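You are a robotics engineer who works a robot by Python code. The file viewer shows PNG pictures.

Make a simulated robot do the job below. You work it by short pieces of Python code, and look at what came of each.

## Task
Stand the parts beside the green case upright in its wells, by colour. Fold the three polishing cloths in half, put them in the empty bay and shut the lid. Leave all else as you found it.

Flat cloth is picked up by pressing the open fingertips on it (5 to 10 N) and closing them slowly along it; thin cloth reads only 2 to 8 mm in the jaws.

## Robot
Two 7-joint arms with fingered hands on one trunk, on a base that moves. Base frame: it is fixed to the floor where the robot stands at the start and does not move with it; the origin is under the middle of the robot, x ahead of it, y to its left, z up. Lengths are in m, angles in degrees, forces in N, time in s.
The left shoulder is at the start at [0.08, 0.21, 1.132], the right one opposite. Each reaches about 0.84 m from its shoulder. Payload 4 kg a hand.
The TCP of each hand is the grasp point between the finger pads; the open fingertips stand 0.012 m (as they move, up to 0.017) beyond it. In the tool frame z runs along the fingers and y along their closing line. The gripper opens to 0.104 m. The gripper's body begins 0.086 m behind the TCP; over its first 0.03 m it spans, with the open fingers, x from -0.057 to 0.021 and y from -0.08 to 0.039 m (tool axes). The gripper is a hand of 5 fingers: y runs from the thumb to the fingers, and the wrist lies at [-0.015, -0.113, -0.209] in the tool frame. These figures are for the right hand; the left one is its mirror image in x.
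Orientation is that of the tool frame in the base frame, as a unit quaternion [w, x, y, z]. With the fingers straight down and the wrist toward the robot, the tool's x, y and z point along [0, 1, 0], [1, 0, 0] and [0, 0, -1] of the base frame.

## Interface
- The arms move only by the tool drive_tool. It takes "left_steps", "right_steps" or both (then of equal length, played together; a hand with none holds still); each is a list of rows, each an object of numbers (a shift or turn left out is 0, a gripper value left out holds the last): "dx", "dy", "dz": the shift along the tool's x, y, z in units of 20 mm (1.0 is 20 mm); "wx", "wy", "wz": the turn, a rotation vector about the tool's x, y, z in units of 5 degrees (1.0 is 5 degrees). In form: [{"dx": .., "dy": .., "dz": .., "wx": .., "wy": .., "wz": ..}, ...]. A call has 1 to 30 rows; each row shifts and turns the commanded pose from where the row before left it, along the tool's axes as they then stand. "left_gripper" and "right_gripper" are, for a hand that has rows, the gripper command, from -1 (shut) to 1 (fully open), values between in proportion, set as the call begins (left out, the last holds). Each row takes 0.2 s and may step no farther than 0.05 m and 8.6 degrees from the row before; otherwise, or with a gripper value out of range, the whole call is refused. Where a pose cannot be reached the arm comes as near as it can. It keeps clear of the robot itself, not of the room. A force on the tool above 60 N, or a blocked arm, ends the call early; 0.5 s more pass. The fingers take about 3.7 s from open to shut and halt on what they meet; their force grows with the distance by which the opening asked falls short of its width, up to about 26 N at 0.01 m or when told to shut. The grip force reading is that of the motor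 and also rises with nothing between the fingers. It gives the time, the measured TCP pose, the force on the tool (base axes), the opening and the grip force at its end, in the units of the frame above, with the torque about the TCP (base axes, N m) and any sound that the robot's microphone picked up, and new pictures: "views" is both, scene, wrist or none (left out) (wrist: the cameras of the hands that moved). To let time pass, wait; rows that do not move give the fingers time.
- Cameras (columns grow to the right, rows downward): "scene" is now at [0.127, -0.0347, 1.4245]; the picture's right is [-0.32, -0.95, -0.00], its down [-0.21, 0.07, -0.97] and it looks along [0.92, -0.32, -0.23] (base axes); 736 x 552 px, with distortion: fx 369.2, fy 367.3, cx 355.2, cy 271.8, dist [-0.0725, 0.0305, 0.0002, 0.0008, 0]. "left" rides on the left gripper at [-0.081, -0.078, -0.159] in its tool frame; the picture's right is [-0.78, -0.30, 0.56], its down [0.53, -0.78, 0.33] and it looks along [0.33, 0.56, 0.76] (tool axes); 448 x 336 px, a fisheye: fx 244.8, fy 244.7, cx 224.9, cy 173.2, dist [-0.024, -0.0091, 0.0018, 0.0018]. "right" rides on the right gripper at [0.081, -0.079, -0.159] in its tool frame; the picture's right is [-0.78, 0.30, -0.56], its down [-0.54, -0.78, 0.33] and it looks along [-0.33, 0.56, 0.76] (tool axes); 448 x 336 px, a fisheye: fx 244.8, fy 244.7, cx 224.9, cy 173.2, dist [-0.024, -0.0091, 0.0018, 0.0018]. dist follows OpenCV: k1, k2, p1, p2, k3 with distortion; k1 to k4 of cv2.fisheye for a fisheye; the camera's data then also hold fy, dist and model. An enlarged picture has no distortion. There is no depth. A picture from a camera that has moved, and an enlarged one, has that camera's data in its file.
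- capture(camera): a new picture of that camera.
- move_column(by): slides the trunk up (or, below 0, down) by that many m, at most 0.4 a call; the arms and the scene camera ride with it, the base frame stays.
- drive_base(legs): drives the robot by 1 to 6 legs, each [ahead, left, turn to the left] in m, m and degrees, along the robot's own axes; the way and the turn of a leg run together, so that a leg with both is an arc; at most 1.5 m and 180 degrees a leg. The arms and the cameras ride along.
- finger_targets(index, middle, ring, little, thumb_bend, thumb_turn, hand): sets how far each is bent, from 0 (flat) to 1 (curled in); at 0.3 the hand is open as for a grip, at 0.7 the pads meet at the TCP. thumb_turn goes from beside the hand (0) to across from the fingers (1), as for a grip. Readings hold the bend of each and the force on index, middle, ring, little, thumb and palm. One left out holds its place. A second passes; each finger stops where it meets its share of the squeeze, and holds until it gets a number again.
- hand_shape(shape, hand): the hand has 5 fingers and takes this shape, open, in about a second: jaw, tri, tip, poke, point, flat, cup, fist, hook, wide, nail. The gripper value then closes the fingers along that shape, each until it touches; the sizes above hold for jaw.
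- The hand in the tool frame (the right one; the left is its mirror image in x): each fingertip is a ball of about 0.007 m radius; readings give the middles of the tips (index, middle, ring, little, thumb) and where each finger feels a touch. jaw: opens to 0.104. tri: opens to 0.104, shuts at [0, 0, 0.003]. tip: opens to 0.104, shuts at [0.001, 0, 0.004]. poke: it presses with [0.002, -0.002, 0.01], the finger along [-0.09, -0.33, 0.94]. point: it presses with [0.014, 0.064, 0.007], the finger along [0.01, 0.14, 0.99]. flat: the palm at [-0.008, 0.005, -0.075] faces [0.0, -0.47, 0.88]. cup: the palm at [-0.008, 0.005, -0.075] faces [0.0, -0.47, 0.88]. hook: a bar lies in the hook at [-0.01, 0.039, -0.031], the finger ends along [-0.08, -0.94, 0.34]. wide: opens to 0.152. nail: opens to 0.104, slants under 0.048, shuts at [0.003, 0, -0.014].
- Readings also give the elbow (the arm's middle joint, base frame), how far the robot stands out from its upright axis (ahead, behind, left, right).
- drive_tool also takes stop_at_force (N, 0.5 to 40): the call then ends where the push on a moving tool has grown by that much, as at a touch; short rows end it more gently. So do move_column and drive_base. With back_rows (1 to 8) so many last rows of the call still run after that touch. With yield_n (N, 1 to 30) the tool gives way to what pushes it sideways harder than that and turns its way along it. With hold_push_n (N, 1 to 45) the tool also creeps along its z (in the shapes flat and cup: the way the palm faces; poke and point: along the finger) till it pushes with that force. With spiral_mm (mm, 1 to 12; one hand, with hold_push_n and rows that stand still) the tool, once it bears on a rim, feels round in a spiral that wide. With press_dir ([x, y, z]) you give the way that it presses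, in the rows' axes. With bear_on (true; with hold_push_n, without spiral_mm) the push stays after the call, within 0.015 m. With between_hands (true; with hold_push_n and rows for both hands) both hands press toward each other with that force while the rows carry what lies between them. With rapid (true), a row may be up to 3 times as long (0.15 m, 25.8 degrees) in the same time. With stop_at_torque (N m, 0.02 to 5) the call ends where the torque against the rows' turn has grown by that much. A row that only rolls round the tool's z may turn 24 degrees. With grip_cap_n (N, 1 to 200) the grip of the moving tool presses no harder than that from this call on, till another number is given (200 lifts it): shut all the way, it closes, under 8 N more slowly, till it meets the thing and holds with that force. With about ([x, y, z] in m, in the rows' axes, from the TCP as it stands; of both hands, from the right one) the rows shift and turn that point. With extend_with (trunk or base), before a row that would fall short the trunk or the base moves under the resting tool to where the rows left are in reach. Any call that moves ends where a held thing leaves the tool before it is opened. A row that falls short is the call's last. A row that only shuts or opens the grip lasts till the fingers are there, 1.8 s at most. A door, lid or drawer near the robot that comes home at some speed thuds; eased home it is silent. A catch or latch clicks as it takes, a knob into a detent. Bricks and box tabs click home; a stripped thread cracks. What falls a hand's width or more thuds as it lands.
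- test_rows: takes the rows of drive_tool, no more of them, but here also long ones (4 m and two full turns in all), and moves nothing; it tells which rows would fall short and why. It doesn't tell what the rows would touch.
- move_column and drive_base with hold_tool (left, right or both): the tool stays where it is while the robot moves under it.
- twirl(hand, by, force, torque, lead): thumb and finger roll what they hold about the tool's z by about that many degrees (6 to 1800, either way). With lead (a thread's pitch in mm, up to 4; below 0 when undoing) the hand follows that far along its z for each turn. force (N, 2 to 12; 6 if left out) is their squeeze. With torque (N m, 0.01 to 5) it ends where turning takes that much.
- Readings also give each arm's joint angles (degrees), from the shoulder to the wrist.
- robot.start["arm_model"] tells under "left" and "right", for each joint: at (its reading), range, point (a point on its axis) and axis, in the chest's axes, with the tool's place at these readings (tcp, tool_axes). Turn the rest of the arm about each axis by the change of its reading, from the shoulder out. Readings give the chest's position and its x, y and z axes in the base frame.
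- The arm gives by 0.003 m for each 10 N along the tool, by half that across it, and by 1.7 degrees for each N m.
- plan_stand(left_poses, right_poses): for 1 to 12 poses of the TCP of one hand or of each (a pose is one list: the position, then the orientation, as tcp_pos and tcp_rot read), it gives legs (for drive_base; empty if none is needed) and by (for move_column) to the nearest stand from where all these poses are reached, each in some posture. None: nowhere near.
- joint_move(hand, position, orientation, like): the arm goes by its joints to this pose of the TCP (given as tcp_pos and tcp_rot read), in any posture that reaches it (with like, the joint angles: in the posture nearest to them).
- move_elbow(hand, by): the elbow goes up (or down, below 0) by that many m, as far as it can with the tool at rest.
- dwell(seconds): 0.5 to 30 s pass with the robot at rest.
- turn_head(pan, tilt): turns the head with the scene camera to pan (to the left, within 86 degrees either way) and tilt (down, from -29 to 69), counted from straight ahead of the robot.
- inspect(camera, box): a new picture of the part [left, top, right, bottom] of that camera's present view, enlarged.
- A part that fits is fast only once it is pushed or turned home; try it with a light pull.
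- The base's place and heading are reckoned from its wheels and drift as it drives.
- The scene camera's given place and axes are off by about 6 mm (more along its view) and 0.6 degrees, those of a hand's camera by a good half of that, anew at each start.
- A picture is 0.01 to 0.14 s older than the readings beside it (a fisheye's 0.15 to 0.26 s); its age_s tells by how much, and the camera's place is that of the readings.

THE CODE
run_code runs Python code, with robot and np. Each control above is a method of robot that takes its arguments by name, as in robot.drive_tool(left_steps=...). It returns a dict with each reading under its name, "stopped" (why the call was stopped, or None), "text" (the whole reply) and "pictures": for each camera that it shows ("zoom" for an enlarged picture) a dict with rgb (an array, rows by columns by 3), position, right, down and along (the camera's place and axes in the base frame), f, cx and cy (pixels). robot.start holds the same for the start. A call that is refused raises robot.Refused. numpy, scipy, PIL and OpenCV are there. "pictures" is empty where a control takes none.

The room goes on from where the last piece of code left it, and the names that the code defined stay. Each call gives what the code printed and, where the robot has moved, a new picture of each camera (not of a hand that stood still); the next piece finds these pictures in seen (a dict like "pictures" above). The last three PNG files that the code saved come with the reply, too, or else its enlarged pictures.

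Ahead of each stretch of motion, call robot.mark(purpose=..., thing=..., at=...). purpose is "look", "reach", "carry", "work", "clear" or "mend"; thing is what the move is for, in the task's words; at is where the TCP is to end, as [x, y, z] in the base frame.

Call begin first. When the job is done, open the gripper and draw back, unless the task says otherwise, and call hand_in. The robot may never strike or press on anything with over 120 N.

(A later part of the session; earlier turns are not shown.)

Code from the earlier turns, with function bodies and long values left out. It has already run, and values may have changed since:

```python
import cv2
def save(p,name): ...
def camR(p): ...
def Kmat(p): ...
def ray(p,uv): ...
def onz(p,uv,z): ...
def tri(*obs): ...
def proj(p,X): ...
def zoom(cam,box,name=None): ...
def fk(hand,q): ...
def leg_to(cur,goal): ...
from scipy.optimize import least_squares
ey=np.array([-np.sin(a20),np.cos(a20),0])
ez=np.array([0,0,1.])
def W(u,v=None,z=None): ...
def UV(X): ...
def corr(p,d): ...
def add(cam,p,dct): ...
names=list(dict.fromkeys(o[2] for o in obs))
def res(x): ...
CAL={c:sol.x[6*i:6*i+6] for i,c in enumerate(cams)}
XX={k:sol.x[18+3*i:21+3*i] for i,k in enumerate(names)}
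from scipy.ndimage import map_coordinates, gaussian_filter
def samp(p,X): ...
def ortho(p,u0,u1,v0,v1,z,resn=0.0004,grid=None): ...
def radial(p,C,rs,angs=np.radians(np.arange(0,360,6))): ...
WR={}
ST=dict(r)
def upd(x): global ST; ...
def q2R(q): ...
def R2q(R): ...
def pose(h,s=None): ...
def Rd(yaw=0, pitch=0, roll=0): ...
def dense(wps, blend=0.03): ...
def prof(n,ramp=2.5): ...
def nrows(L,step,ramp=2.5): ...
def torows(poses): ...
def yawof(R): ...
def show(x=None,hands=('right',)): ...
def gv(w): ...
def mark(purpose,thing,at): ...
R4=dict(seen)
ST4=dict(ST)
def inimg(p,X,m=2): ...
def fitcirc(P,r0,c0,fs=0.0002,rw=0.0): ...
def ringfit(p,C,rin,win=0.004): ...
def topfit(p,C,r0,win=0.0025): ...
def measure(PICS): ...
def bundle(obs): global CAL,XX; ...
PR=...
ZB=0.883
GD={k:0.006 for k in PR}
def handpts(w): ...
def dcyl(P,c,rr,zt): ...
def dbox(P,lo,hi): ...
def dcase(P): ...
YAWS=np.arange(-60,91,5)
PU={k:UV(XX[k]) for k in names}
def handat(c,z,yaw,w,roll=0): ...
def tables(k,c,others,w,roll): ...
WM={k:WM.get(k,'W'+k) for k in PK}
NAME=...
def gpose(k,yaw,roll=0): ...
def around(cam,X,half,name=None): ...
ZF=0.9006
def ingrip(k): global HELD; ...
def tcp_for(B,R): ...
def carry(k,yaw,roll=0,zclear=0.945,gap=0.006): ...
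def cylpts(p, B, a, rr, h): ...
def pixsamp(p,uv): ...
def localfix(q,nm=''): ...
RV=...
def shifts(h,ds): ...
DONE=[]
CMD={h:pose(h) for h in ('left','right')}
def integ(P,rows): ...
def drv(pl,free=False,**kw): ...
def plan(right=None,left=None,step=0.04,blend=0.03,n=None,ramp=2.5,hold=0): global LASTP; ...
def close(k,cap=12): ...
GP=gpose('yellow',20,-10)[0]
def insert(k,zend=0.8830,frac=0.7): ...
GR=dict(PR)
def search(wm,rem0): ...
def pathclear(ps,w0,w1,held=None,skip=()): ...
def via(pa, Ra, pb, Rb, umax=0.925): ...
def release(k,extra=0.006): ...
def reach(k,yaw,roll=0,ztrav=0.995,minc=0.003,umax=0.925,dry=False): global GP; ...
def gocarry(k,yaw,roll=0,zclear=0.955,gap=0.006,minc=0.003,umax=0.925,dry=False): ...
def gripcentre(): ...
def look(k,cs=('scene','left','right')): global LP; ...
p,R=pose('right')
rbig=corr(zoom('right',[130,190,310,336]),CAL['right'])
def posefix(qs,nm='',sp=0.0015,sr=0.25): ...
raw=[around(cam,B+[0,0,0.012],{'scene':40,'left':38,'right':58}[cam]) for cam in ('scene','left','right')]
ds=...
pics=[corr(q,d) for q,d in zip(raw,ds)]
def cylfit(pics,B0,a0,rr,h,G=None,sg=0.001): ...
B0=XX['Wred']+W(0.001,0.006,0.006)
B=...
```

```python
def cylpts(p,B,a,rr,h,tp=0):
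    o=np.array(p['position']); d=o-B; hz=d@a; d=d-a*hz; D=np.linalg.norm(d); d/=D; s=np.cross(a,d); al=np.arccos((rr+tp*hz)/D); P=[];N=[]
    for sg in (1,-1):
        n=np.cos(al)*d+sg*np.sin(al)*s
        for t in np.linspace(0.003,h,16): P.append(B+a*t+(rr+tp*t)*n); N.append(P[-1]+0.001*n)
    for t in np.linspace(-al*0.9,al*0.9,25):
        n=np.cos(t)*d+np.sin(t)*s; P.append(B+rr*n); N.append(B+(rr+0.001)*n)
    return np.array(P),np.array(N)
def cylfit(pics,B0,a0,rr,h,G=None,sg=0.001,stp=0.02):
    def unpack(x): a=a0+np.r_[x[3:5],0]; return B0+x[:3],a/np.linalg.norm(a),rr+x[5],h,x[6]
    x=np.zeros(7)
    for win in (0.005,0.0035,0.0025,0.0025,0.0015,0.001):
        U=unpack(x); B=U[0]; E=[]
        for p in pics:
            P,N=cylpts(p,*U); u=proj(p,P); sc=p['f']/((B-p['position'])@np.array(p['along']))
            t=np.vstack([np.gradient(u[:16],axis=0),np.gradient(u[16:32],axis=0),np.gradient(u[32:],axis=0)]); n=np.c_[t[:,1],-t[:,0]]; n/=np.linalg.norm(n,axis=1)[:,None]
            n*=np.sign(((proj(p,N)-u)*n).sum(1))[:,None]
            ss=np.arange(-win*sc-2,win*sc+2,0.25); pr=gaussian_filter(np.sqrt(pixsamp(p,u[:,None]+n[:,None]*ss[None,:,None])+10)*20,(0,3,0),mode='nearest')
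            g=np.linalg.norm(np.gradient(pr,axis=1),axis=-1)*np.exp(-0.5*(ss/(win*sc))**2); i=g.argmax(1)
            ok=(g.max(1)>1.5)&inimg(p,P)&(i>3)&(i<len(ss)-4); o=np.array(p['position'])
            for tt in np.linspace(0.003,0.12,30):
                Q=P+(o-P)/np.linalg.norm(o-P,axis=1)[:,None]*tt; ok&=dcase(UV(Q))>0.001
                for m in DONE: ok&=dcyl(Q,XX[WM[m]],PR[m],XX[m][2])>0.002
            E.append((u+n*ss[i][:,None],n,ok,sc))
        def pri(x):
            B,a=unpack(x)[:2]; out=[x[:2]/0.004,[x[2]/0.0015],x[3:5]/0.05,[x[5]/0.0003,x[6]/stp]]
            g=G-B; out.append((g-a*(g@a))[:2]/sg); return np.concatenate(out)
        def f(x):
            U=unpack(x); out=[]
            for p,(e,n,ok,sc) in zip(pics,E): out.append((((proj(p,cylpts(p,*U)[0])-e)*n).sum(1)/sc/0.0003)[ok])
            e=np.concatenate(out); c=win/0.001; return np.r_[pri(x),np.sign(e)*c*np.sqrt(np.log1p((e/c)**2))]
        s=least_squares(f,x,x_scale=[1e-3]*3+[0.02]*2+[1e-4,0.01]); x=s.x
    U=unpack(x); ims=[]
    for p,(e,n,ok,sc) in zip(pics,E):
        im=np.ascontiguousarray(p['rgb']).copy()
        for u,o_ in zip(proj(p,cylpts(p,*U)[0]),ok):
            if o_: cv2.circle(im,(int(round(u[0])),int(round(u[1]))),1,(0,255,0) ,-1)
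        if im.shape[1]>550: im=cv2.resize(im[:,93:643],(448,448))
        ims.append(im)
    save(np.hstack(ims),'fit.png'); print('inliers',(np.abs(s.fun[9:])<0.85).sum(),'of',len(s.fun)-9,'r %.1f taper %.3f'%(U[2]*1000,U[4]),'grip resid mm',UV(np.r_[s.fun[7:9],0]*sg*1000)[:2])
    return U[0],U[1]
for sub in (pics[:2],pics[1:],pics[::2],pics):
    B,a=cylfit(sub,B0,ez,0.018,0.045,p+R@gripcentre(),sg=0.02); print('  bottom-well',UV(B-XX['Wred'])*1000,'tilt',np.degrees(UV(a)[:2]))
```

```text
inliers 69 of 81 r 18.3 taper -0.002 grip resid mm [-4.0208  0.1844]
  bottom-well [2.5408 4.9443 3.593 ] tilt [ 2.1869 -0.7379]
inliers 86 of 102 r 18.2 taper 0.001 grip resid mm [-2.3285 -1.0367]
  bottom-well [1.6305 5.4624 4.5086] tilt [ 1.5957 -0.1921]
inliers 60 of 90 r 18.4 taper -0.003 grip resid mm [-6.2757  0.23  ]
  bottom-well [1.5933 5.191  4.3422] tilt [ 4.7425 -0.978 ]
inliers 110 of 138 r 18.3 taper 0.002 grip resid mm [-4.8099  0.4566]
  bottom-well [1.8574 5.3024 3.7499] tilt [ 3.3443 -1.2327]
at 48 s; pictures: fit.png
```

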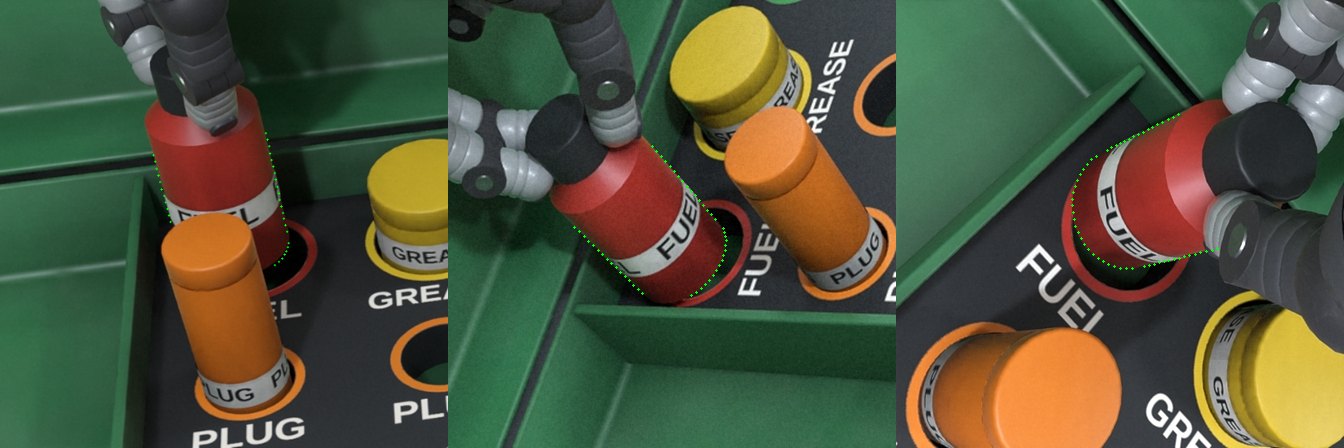

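```python
X,e=tri((LP[1],(101.5,118)),(LP[2],(389,150))); print(UV(X-XX['Wred'])*1000,e,'tcp',UV(p-XX['Wred'])*1000)
ax=X-B; print(np.linalg.norm(ax),np.degrees(UV(ax/np.linalg.norm(ax))[:2]))
# show found silhouettes at a larger scale
ims=[]
for q in pics:
    im=cv2.resize(np.ascontiguousarray(q['rgb']),None,fx=2,fy=2,interpolation=cv2.INTER_CUBIC)
    for u in proj(q,cylpts(q,B,ax/np.linalg.norm(ax),0.018,0.052)[0]): cv2.circle(im,(int(round(2*u[0]+.5)),int(round(2*u[1]+.5))),1,(0,255,255),-1)
    c=(proj(q,B+[0,0,0.025])[0]*2).astype(int); x0=np.clip(c[0]-260,0,im.shape[1]-520); y0=np.clip(c[1]-300,0,im.shape[0]-600); ims.append(im[y0:y0+600,x0:x0+520])
save(np.hstack(ims),'a.png')
```

```text
[ 3.5064  5.1147 83.1088] [0.0002, 0.0002] tcp [ 1.5885  3.0062 80.6917]
0.07937628685793412 [ 1.1903 -0.1355]
at 48 s; pictures: a.png
```

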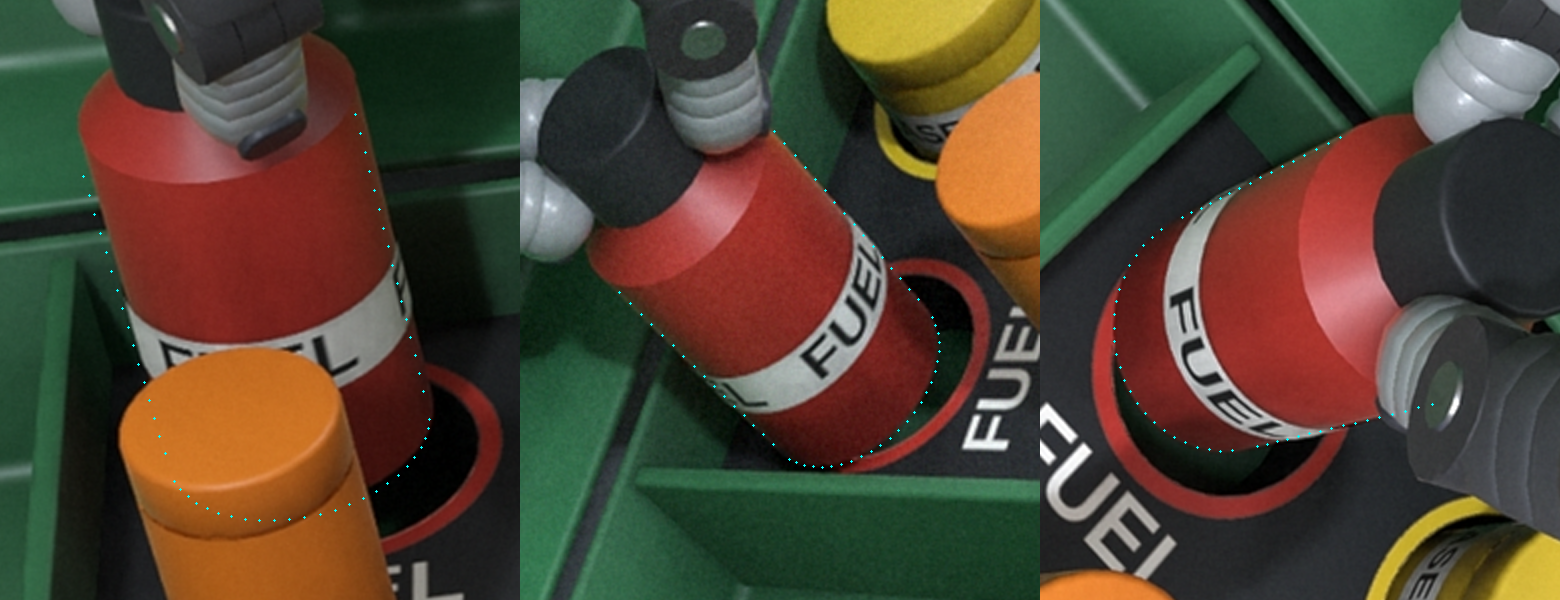

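```python
def look(k,cs=('scene','left','right')):
    global LP
    p,R=pose('right'); B=p+R@HELD['b']; a=R@HELD['a']; c=B+[0,0,0.012]
    raw=[around(cam,c,{'scene':40,'left':38,'right':58}[cam]) for cam in cs]
    wide=[around(cam,W(0.897,-0.43,ZF) if cam!='right' else B*0.6+W(0.897,-0.43,ZF)*0.4,{'scene':60,'left':52,'right':85}[cam]) for cam in cs]
    pr={'scene':(0.0005,0.05),'left':(0.001,0.1),'right':(0.0015,0.25)}
    pics=[corr(q,posefix([q,w],cam,*pr[cam])) for q,w,cam in zip(raw,wide,cs)]; LP=pics
    gc=(p+R@gripcentre()-np.array(raw[-1]['position']))@camR(raw[-1]); G=np.array(pics[-1]['position'])+camR(pics[-1])@gc
    h=min(XX[k][2]-ZB-0.014,0.035)
    B2,a2=cylfit(pics,B+G-(p+R@gripcentre()),a,PR[k],h,G,sg=0.0005,stp=0.002); HELD['b']=R.T@(B2-p); HELD['a']=R.T@a2
    print('moved from guess',UV(B2-B)*1000,'bottom-well mm',UV(B2-XX[WM[k]])*1000,'tilt deg',np.degrees(UV(a2)[:2])); return B2,a2
B=XX['Wred']+W(0.0019,0.0051,0.004); HELD['b']=R.T@(B-p); HELD['a']=R.T@(ax/np.linalg.norm(ax))
c=XX['Wred']-B; c[2]=0
x=drv({'right_steps':shifts('right',[c/2,c/2])},free=True); show(); print('went',UV(pose('right')[0]-p)*1000)
B,a=look('red')
```

```text
right meas-cmd mm [ 0.9 -0.1 -0.2] deg [-0.04 -0.04 -0.  ]
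t 48.6 stopped None
right uvz [ 0.9577 -0.3407  0.9815] yaw 20.0 zaxis [ 0.0018 -0.0008 -1.    ] F [-0.4  1.8 -0.8] open 0.0161 grip 11.9 ff [5.6, 6.0, 0.0, 0.0, 11.5, 0.0] elbow [ 0.6689 -0.6302  1.155 ] q [-4.7, 94.8, -84.6, 43.2, 70.7, -64.7, 31.4]
EXTRA ['right_touch: [[0.0069, 0.0117, 0.0047], [-0.0061, 0.0113, 0.0039], -, -, [0.0009, -0.0094, 0.0034]]', "right joints allow a turn about the tool's z of: [50.0, -50.0]"]
went [-1.5191 -5.7674  0.2   ]
scene rings 13 shift mm [-0.  -0.1 -0.1] rot deg [0.02 0.   0.  ] cost 1.9
left rings 13 shift mm [ 0.4 -0.2 -0. ] rot deg [-0.02  0.07 -0.03] cost 2.8
right rings 10 shift mm [-0.8  0.5  0.2] rot deg [0.08 0.05 0.02] cost 0.6
inliers 93 of 142 r 18.5 taper -0.003 grip resid mm [-0.6843  0.8015]
moved from guess [-0.7621  0.7292 -4.5184] bottom-well mm [-0.3811  0.0619 -0.3184] tilt deg [-0.009  -1.2393]
at 49 s; pictures: scene, right, fit.png
```

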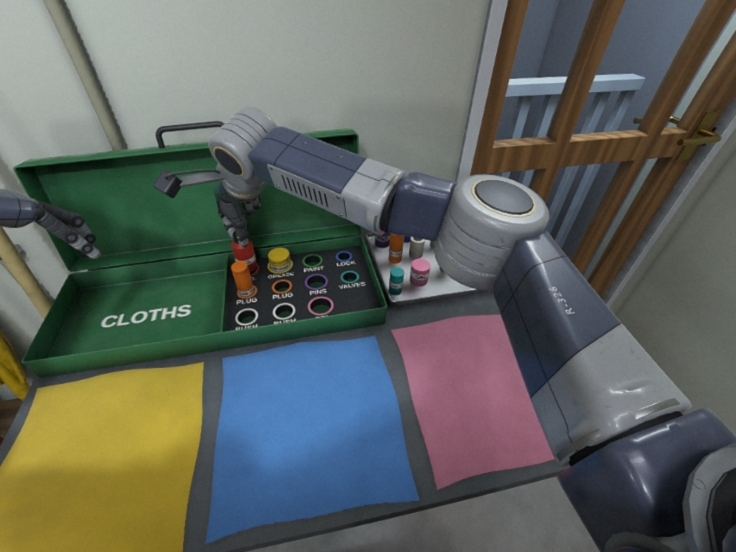

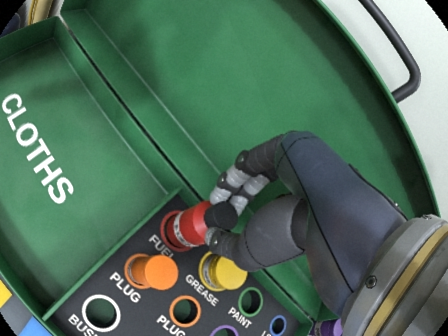

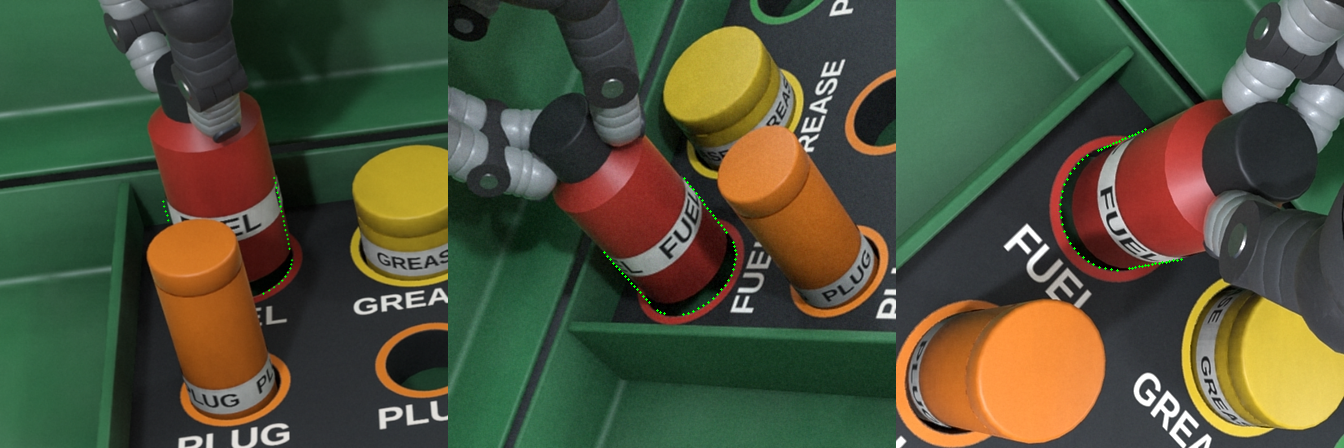

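```python
def cylfit(pics,B0,a0,rr,h,G=None,sg=0.001,stp=0.002):
    def unpack(x): a=a0+np.r_[x[3:5],0]; return B0+x[:3],a/np.linalg.norm(a),rr+x[5],h,x[6]
    x=np.zeros(7); wk=WM[HELD['k']]
    for win in (0.004,0.003,0.0025,0.002,0.0015,0.001):
        U=unpack(x); B=U[0]; E=[]
        for p in pics:
            P,N=cylpts(p,*U); u=proj(p,P); sc=p['f']/((B-p['position'])@np.array(p['along']))
            t=np.vstack([np.gradient(u[:16],axis=0),np.gradient(u[16:32],axis=0),np.gradient(u[32:],axis=0)]); n=np.c_[t[:,1],-t[:,0]]; n/=np.linalg.norm(n,axis=1)[:,None]
            n*=np.sign(((proj(p,N)-u)*n).sum(1))[:,None]
            ss=np.arange(-win*sc-2,win*sc+2,0.25); px=u[:,None]+n[:,None]*ss[None,:,None]
            pr=gaussian_filter(np.sqrt(pixsamp(p,px)+10)*20,(0,3,0),mode='nearest'); gr=np.gradient(pr,axis=1)
            g=np.linalg.norm(gr,axis=-1); g[32:]*=(np.gradient(pr.max(-1),axis=1)[32:]<0)
            dirs=np.stack([(px[...,0]-p['cx'])/p['f'],(px[...,1]-p['cy'])/p['f'],np.ones(px.shape[:2])],-1)@camR(p).T; o=np.array(p['position'])
            F=o+dirs*((ZF-o[2])/dirs[...,2:]); rho=np.linalg.norm(F[...,:2]-XX[wk][:2],axis=-1)-WR[wk]
            g*=~((np.abs(rho)<0.0007)|(np.abs(rho-0.0034)<0.0007))
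            g*=np.exp(-0.5*(ss/(win*sc))**2); i=g.argmax(1); j=np.arange(len(i))
            ok=(g.max(1)>1.5)&inimg(p,P)&(i>3)&(i<len(ss)-4)&(g[j,np.clip(i-1,0,None)]>0)&(g[j,np.clip(i+1,None,len(ss)-1)]>0)
            for tt in np.linspace(0.003,0.12,30):
                Q=P+(o-P)/np.linalg.norm(o-P,axis=1)[:,None]*tt; ok&=dcase(UV(Q))>0.001
                for m in DONE: ok&=dcyl(Q,XX[WM[m]],PR[m],XX[m][2])>0.002
            E.append((u+n*ss[i][:,None],n,ok,sc))
        def pri(x):
            B,a=unpack(x)[:2]; out=[x[:2]/0.003,[x[2]/0.0007],x[3:5]/0.04,[x[5]/0.0002,x[6]/stp]]
            g=G-B; out.append((g-a*(g@a))[:2]/sg); return np.concatenate(out)
        def f(x):
            U=unpack(x); out=[]
            for p,(e,n,ok,sc) in zip(pics,E): out.append((((proj(p,cylpts(p,*U)[0])-e)*n).sum(1)/sc/0.0003)[ok])
            e=np.concatenate(out); c=win/0.001; return np.r_[pri(x),np.sign(e)*c*np.sqrt(np.log1p((e/c)**2))]
        s=least_squares(f,x,x_scale=[1e-3]*3+[0.02]*2+[1e-4,0.01]); x=s.x
    U=unpack(x); ims=[]
    for p,(e,n,ok,sc) in zip(pics,E):
        im=np.ascontiguousarray(p['rgb']).copy()
        for u,o_ in zip(proj(p,cylpts(p,*U)[0]),ok):
            if o_: cv2.circle(im,(int(round(u[0])),int(round(u[1]))),1,(0,255,0) ,-1)
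        if im.shape[1]>550: im=cv2.resize(im[:,93:643],(448,448))
        ims.append(im)
    save(np.hstack(ims),'fit.png'); print('inliers',(np.abs(s.fun[9:])<0.85).sum(),'of',len(s.fun)-9,'r %.1f'%(U[2]*1000),'grip resid mm',UV(np.r_[s.fun[7:9],0]*sg*1000)[:2])
    return U[0],U[1]
p,R=pose('right'); HELD['b']=R.T@(XX['Wred']+W(0,0,0.0042)-p)
B,a=look('red')
```

```text
scene rings 13 shift mm [ 0.1 -0.  -0. ] rot deg [0.01 0.01 0.01] cost 0.7
left rings 13 shift mm [ 0.5 -0.1 -0. ] rot deg [-0.02  0.07 -0.03] cost 2.5
right rings 9 shift mm [-0.7  0.5  0.2] rot deg [0.08 0.06 0.02] cost 0.7
inliers 103 of 130 r 18.2 grip resid mm [-1.6977  0.4064]
moved from guess [ 0.1333 -1.127   1.6282] bottom-well mm [ 0.1333 -1.127   5.8282] tilt deg [ 0.3976 -0.0674]
at 49 s; pictures: fit.png
```

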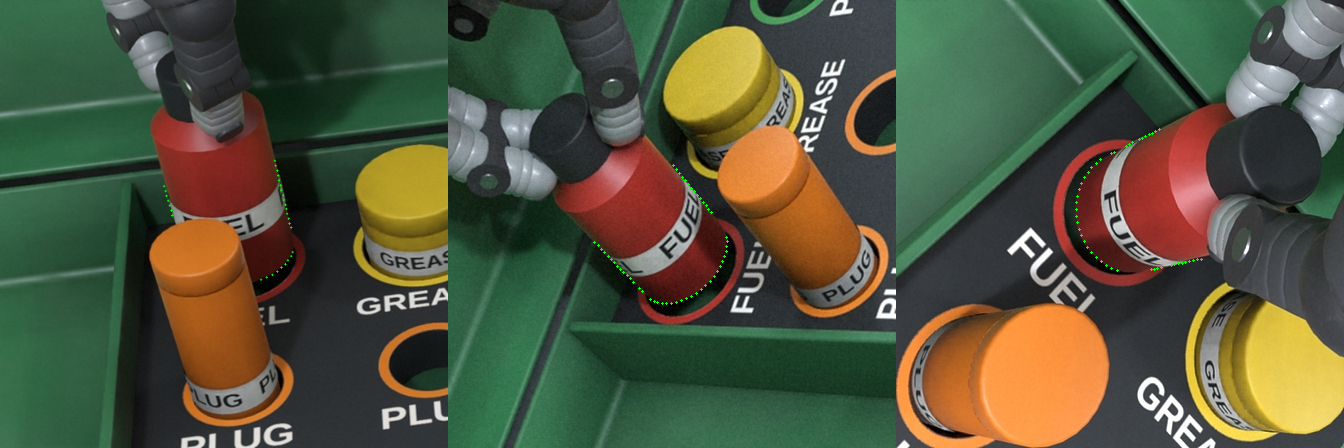

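```python
HELD['b']=HELD['b']+R.T@W(0.0001,0.0003,0)
d=insert('red',zend=0.8825)
p,R=pose('right'); B=p+R@HELD['b']
a=around('left',B+[0,0,0.03],38,'a.png')
```

```text
t 51.0 stopped None
right uvz [ 0.957  -0.339   0.9581] yaw 20.0 zaxis [ 0.0045  0.0001 -1.    ] F [-0.6  0.6  3.3] open 0.0158 grip 12.2 ff [5.2, 5.3, 0.0, 0.0, 11.7, 0.1] elbow [ 0.6692 -0.6312  1.142 ] q [-4.5, 92.3, -85.1, 44.0, 68.8, -62.7, 32.7]
EXTRA ['right_touch: [[0.0064, 0.0113, 0.0045], [-0.0055, 0.0106, 0.0049], -, -, [0.0008, -0.0099, 0.003]]', "right joints allow a turn about the tool's z of: [50.0, -50.0]"]
went [ -0.7096   1.6572 -23.4   ] bottom-well [ -0.2767   0.9029 -17.5692]
at 51 s; pictures: scene, right, a.png
```

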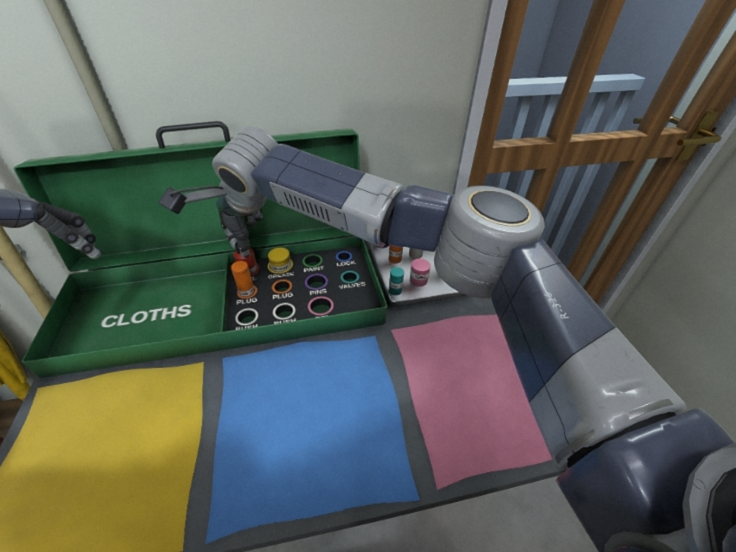

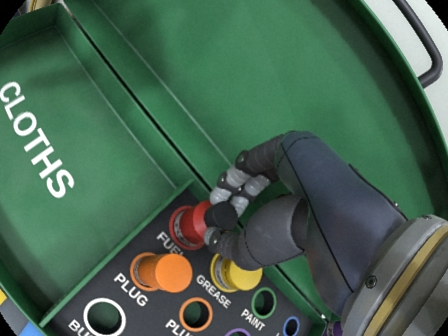

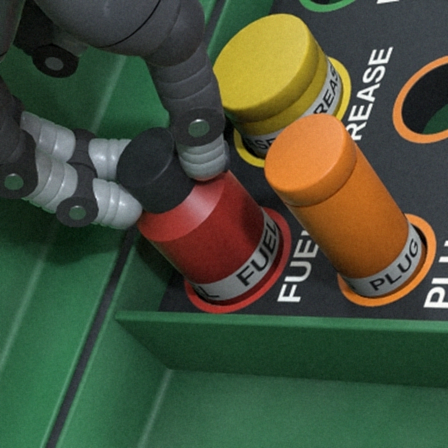

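```python
GD.update(w1=0.004,w2=0.004,pink=0.004); WM.update(w2='WwA',w1='WwB')
T=tables('w2',PU['WwA'],[('or2',PU['WorA'])],0.032,0); print([(int(y),float(round(a*1000,1)),float(round(b[0]*1000,1))) for y,a,b in zip(YAWS,*T) if -45<=y<=45])
def close(k,cap=12):
    e=(GP-pose('right')[0])*0.6
    rows=shifts('right',[e]) if np.linalg.norm(e)>0.0014 else [{'dx':0.0}]
    x=drv({'right_steps':rows},right_gripper=-1,grip_cap_n=cap)
    if min(ST['right_finger forces'][i] for i in (0,1,4))<2.5: x=drv({'right_steps':[{'dx':0.0}]*2})
    show(); ingrip(k); print(x['right_fingertips'])
    R=pose('right')[1]; b=HELD['b']; g=gripcentre(); a=HELD['a']; HELD['b']=g+a*((b-g)@a)
    assert min(ST['right_finger forces'][i] for i in (0,1,4))>2
release('red')
e=reach('w2',20,ztrav=1.0)
p=pose('right')[0]
a=around('scene',p,46,'a.png'); b=around('right',p-[0,0,0.01],55,'b.png')
```

```text
[(-45, 3.2, 12.2), (-40, 4.9, 9.0), (-35, 6.8, 6.1), (-30, 7.0, 3.5), (-25, 5.9, 1.4), (-20, 5.0, -0.1), (-15, 4.4, -0.9), (-10, 3.9, -0.9), (-5, 3.6, 0.0), (0, 3.5, 1.7), (5, 3.6, 0.2), (10, 3.9, -0.8), (15, 4.4, -1.0), (20, 5.0, -0.3), (25, 3.5, 1.2), (30, 1.8, 3.2), (35, 0.4, 3.8), (40, -0.8, -0.2), (45, -1.7, -3.9)]
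released 0.0279 [0.1, 0.0, 0.0, 0.0, 0.0, 0.0]
16 every row is in reach clear (0.0119, 'or2', 0)
right meas-cmd mm [-0.9  0.  -0.2] deg [-0.08 -0.08 -0.  ]
t 56.8 stopped None
right uvz [ 0.9751 -0.7301  0.9204] yaw 20.0 zaxis [ 0.0018 -0.0008 -1.    ] F [-0.7  1.3  0.3] open 0.0406 grip 0.0 ff [0.0, 0.1, 0.0, 0.0, 0.0, 0.1] elbow [ 0.579  -0.8481  1.093 ] q [41.9, 83.4, -76.4, 52.1, 83.9, -60.0, -12.7]
EXTRA ["right joints allow a turn about the tool's z of: [110.0, -40.0]"]
err [-0.9061  0.0331 -0.1582]
at 57 s; pictures: scene, right, a.png, b.png
```

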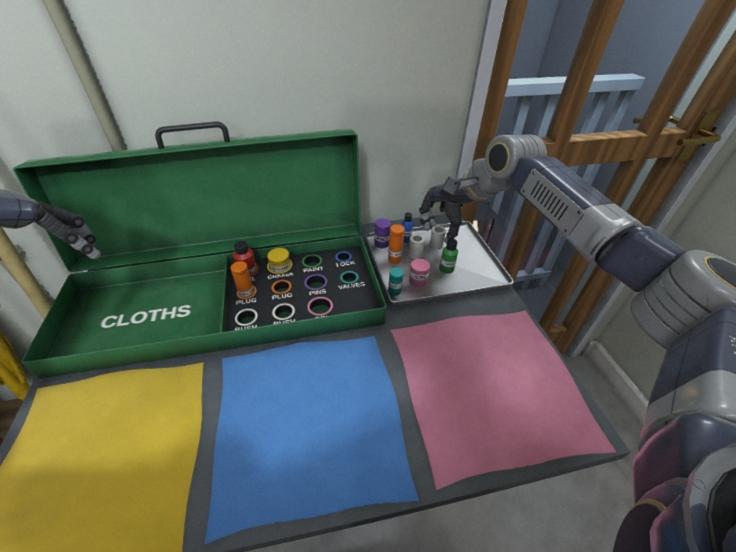

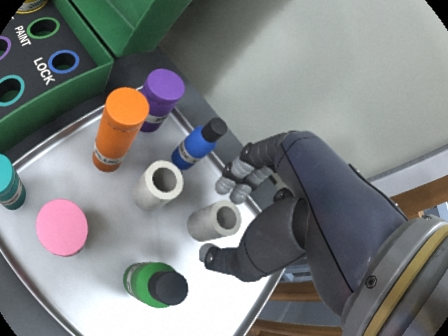

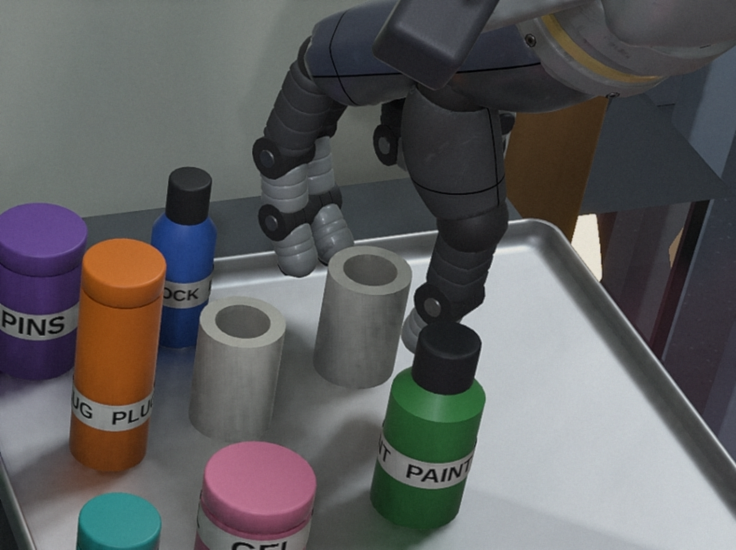

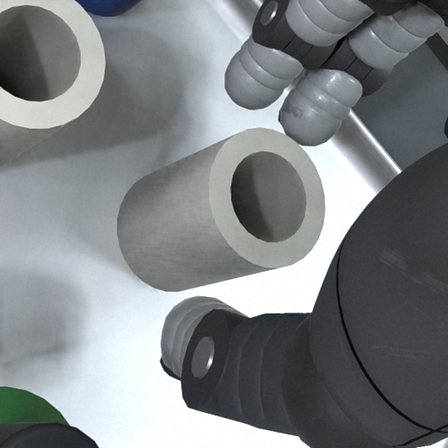

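```python
close('w2')
B,a=gocarry('w2',30,zclear=0.975,minc=0.001)
```

```text
t 58.5 stopped None
right uvz [ 0.9752 -0.7299  0.9207] yaw 20.0 zaxis [ 0.0018 -0.0008 -1.    ] F [-0.8  1.4  0.3] open 0.0229 grip 8.9 ff [3.7, 3.7, 0.1, 0.0, 7.5, 0.1] elbow [ 0.579  -0.8481  1.093 ] q [41.8, 83.4, -76.4, 52.1, 84.0, -60.0, -12.7]
EXTRA ['left_mean force: [0.7, -0.05, -0.97]', 'right_mean force: [-0.24, 1.54, 0.31]', 'right_touch: [[0.0061, 0.0145, 0.004], [-0.007, 0.0138, 0.0037], -, -, [0.0007, -0.0122, 0.0035]]', "right joints allow a turn about the tool's z of: [110.0, -40.0]"]
[[0.0085, 0.0198, 0.0044], [-0.0095, 0.0181, 0.004], [-0.0244, -0.0068, -0.061], [-0.0356, -0.0074, -0.0659], [0.0008, -0.0174, 0.0029]]
17 every row is in reach clear (0.0078, 'or2', 16)
right meas-cmd mm [0.8 0.4 0.4] deg [-0.09  0.07 -0.14]
t 63.1 stopped None
right uvz [ 0.836  -0.3398  0.9447] yaw 30.1 zaxis [ 0.0007  0.0019 -1.    ] F [-0.3  1.3 -0.9] open 0.0223 grip 12.1 ff [4.9, 5.8, 0.1, 0.1, 10.5, 0.0] elbow [ 0.6629 -0.7016  1.145 ] q [8.9, 92.0, -88.3, 79.5, 65.7, -64.6, 46.3]
EXTRA ['right_touch: [[0.0058, 0.015, 0.0034], [-0.0068, 0.0143, 0.0034], -, -, [0.0003, -0.0115, 0.003]]', "right joints allow a turn about the tool's z of: [110.0, -100.0]"]
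scene rings 11 shift mm [ 0.1 -0.  -0. ] rot deg [ 0.03  0.01 -0.  ] cost 4.1
left rings 10 shift mm [-0.2 -0.3  0.1] rot deg [-0.01  0.04 -0.03] cost 6.2
right rings 6 shift mm [-1.3  0.3 -0.3] rot deg [ 0.06  0.11 -0.03] cost 0.6
inliers 75 of 125 r 14.6 grip resid mm [-1.5477  0.5573]
moved from guess [ 0.5631 -1.2989 -1.0537] bottom-well mm [ 1.3559 -0.8348  5.3458] tilt deg [-0.9276  1.8234]
at 63 s; pictures: scene, right, fit.png
```

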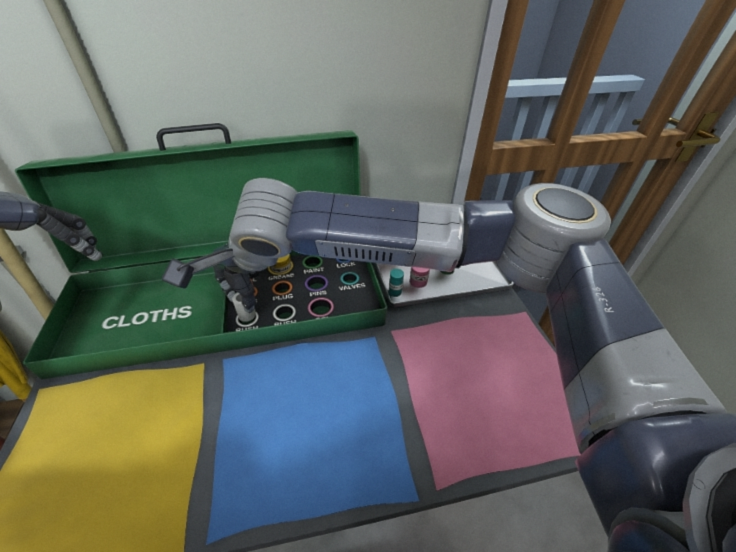

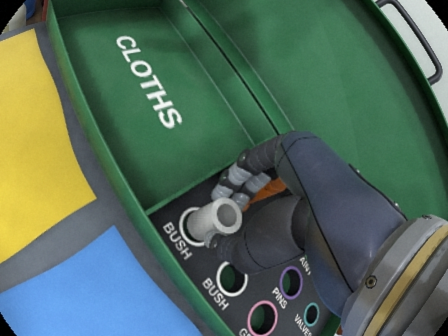

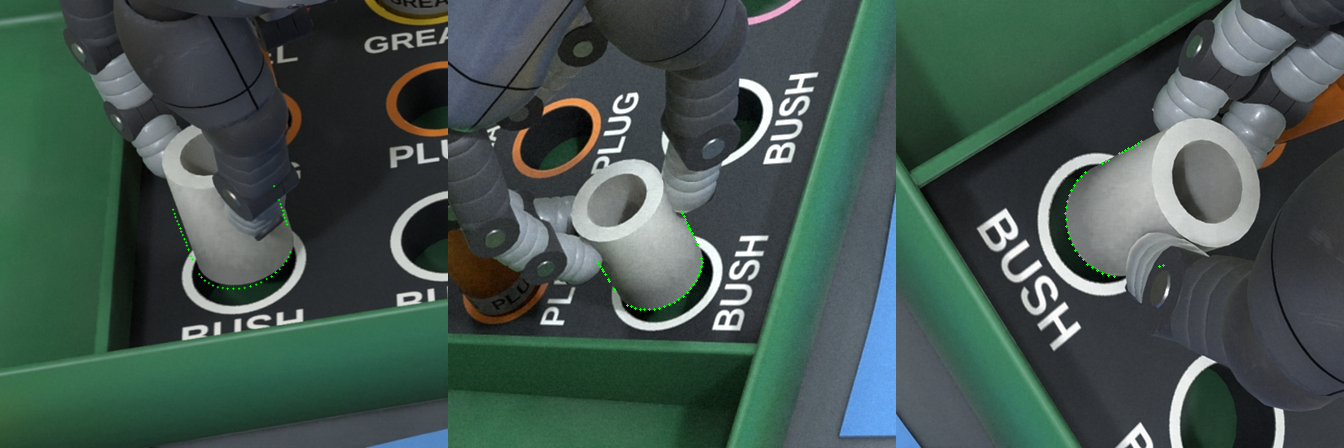

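```python
p0=pose('right')[0]; upd(robot.dwell(seconds=0.5)); show(); print(UV(pose('right')[0]-p0)*1000)
B,a=look('w2')
```

```text
t 63.6 stopped None
right uvz [ 0.836  -0.3397  0.9447] yaw 30.1 zaxis [ 0.0007  0.0019 -1.    ] F [-0.3  1.4 -0.9] open 0.0223 grip 11.9 ff [5.3, 5.4, 0.0, 0.0, 10.7, 0.0] elbow [ 0.6629 -0.7016  1.145 ] q [8.9, 92.0, -88.3, 79.5, 65.7, -64.6, 46.4]
EXTRA ['left_mean force: [1.44, 1.81, 0.03]', 'right_mean force: [0.18, 1.35, -0.9]', 'right_touch: [[0.0055, 0.0146, 0.0032], [-0.007, 0.0134, 0.0033], -, -, [0.0001, -0.0115, 0.0031]]']
[-0.0342  0.094   0.    ]
scene rings 11 shift mm [-0.  0.  0.] rot deg [0.02 0.   0.  ] cost 1.6
left rings 10 shift mm [-0.2 -0.4  0.1] rot deg [ 0.    0.03 -0.03] cost 7.6
right rings 6 shift mm [-0.5 -0.8 -0. ] rot deg [ 0.06  0.08 -0.02] cost 0.5
inliers 112 of 132 r 14.5 grip resid mm [-1.2329  0.3927]
moved from guess [ 0.5429 -0.7088  0.5778] bottom-well mm [ 1.8646 -1.4497  5.9236] tilt deg [-1.3451  1.2748]
at 64 s; pictures: scene, fit.png
```

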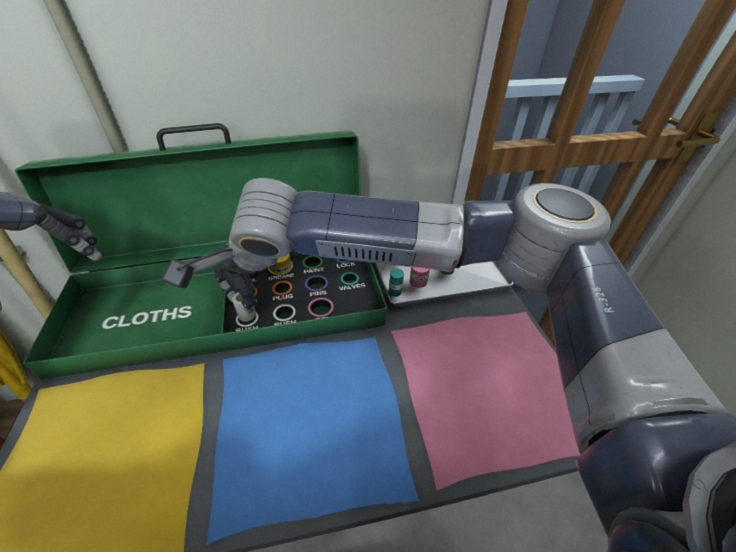

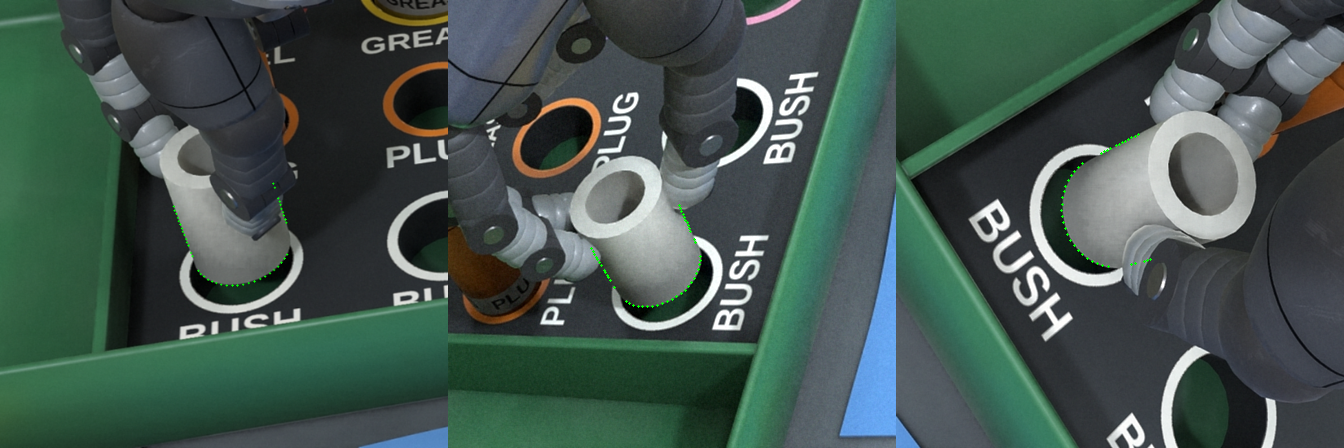

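```python
def gripcentre():
    t=np.array(ST['right_fingertips'])[[0,1,4]]; f=(t[0]+t[1])/2
    return np.array([0.0003,(f[1]+t[2][1])/2+0.0013,0.0035])
def gocarry(k,yaw,roll=0,zclear=0.955,gap=0.006,minc=0.003,umax=0.925,dry=False):
    p0,R0=CMD['right']; R=Rd(yaw,0,roll); B0=p0+R0@HELD['b']; T=XX[WM[k]].copy()
    up=B0.copy(); up[2]=zclear; ov=T.copy(); ov[2]=zclear; T[2]=ZF+gap; up=tcp_for(up,R0); ov=tcp_for(ov,R)
    pl=plan(right=[(up,R0)]+via(up,R0,ov,R,umax)+[(ov,R),(tcp_for(T,R),R)],step=0.04,blend=0.025,hold=3)
    t=robot.test_rows(**pl)['text'].split('\n')[0]; w=ST['right_opening']+0.003; c=pathclear(LASTP['right'],w,w,held=k); print(len(pl['right_steps']),t,'clear',c)
    if dry: return
    assert t.startswith('every') and c[0]>minc
    mark('carry',NAME[k],tcp_for(np.r_[T[:2],ZB],R))
    drv(pl,free=True); show(); assert not ST['stopped']; return look(k)
d=insert('w2',zend=0.8828,frac=0)
p,R=pose('right'); B=p+R@HELD['b']
a=around('left',B+[0,0,0.03],38,'a.png')
```

```text
t 65.7 stopped None
right uvz [ 0.8336 -0.3385  0.921 ] yaw 30.1 zaxis [ 0.0007  0.0019 -1.    ] F [-0.5  2.   0.5] open 0.0223 grip 8.8 ff [3.9, 4.0, 0.0, 0.1, 7.5, 0.0] elbow [ 0.6626 -0.7006  1.131 ] q [8.8, 89.3, -89.8, 80.0, 62.6, -63.0, 47.8]
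EXTRA ['right_touch: [[0.0055, 0.0143, 0.0038], [-0.0064, 0.0144, 0.0026], -, -, [-0.0002, -0.0125, 0.0034]]', "right joints allow a turn about the tool's z of: [110.0, -100.0]"]
went [ -2.3413   1.1698 -23.7   ] bottom-well [ -0.4767  -0.2799 -17.7764]
at 66 s; pictures: scene, right, a.png
```

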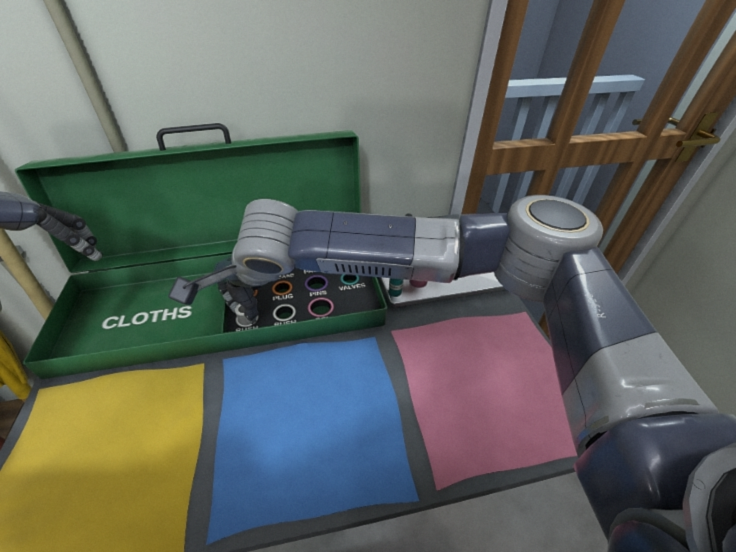

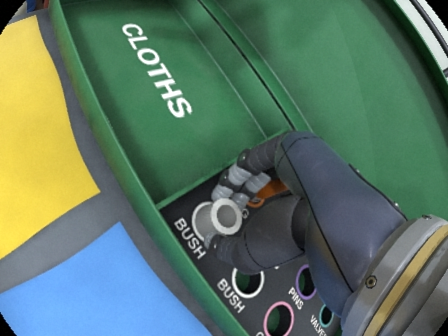

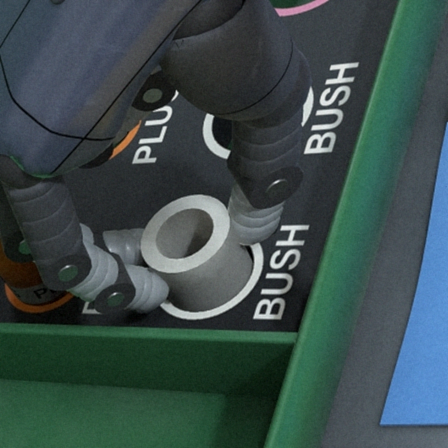

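```python
c,seq=search(dict(or1='WorB',or2='WorA',w1='WwB',w2='WwA'),['purple','or1','blue','w1','pink','teal']); print(c); [print('  ',s) for s in seq]
release('w2',extra=0.003)
e=reach('green',15,ztrav=1.0,minc=0.0005)
close('green')
B,a=gocarry('green',10,zclear=0.975)
```

```text
0.977240475638161
   ('teal', 'Wteal', 0, 15, 12.6, 20, 20.8)
   ('blue', 'Wblue', 0, 20, 16.8, -5, 11.4)
   ('w1', 'WwB', 0, 20, 15.8, 50, 12.7)
   ('or1', 'WorB', 0, 10, 10.7, 20, 18.3)
   ('purple', 'Wpurple', 0, 20, 16.0, 45, 11.2)
   ('pink', 'Wpink', 0, 20, 58.0, 50, 11.2)
released 0.0307 [0.0, 0.0, 0.0, 0.1, 0.0, 0.1]
16 every row is in reach clear (0.0028, 'case', 0)
right meas-cmd mm [-2.   0.9  0.2] deg [ 0.08 -0.08  0.19]
t 71.3 stopped None
right uvz [ 0.8989 -0.7231  0.949 ] yaw 14.8 zaxis [-0.0009 -0.0018 -1.    ] F [ 0.6  0.7 -0.1] open 0.031 grip 0.1 ff [0.0, 0.1, 0.1, 0.0, 0.1, 0.0] elbow [ 0.5224 -0.8943  1.111 ] q [55.8, 86.3, -80.0, 78.1, 79.4, -62.3, 7.7]
EXTRA ["right joints allow a turn about the tool's z of: [140.0, -80.0]"]
err [-1.9654  0.9024  0.1578]
t 73.0 stopped None
right uvz [ 0.8989 -0.7232  0.9489] yaw 14.8 zaxis [-0.0009 -0.0018 -1.    ] F [ 0.6  0.6 -0.2] open 0.0127 grip 9.9 ff [3.6, 5.2, 0.0, 0.0, 8.5, 0.0] elbow [ 0.5224 -0.8943  1.111 ] q [55.8, 86.3, -80.0, 78.1, 79.4, -62.3, 7.7]
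EXTRA ['left_mean force: [2.22, 0.42, -0.42]', 'right_mean force: [0.83, 0.44, -0.01]', 'right_touch: [[0.006, 0.0086, 0.0036], [-0.0047, 0.0095, 0.0045], -, -, [-0.001, -0.0084, 0.0033]]', "right joints allow a turn about the tool's z of: [140.0, -80.0]"]
[[0.0089, 0.0134, 0.0037], [-0.0079, 0.0142, 0.0044], [-0.0249, -0.007, -0.0598], [-0.036, -0.0068, -0.0673], [0.0006, -0.0133, 0.003]]
17 every row is in reach clear (0.0117, 'case', 12)
right meas-cmd mm [-0.  -0.3 -0.4] deg [ 0.24 -0.1   0.23]
t 77.2 stopped None
right uvz [ 0.9567 -0.4647  0.9721] yaw 9.8 zaxis [-0.0037 -0.0025 -1.    ] F [ 0.3  2.7 -0.7] open 0.0115 grip 12.0 ff [5.4, 6.7, 0.0, 0.0, 11.5, 0.1] elbow [ 0.6533 -0.7306  1.16  ] q [14.7, 95.4, -87.4, 60.8, 70.1, -65.7, 40.9]
EXTRA ['left_mean force: [2.45, 0.0, -0.94]', 'right_mean force: [0.92, 2.11, -0.65]', 'right_touch: [[0.0059, 0.0086, 0.0037], [-0.006, 0.0106, 0.0046], -, -, [0.0003, -0.0079, 0.0035]]', "right joints allow a turn about the tool's z of: [80.0, -70.0]"]
scene rings 16 shift mm [0.1 0.  0. ] rot deg [0.01 0.01 0.  ] cost 1.1
left rings 16 shift mm [ 0.3 -0.2  0.1] rot deg [-0.02  0.08 -0.05] cost 1.9
right rings 10 shift mm [-0.1  0.8  0.9] rot deg [0.05 0.08 0.02] cost 1.2
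inliers 125 of 151 r 15.2 grip resid mm [-1.4137  1.1114]
moved from guess [0.2463 0.6422 0.7382] bottom-well mm [-0.007   0.2108  6.3183] tilt deg [ 0.9847 -0.7139]
at 77 s; pictures: scene, right, fit.png
```

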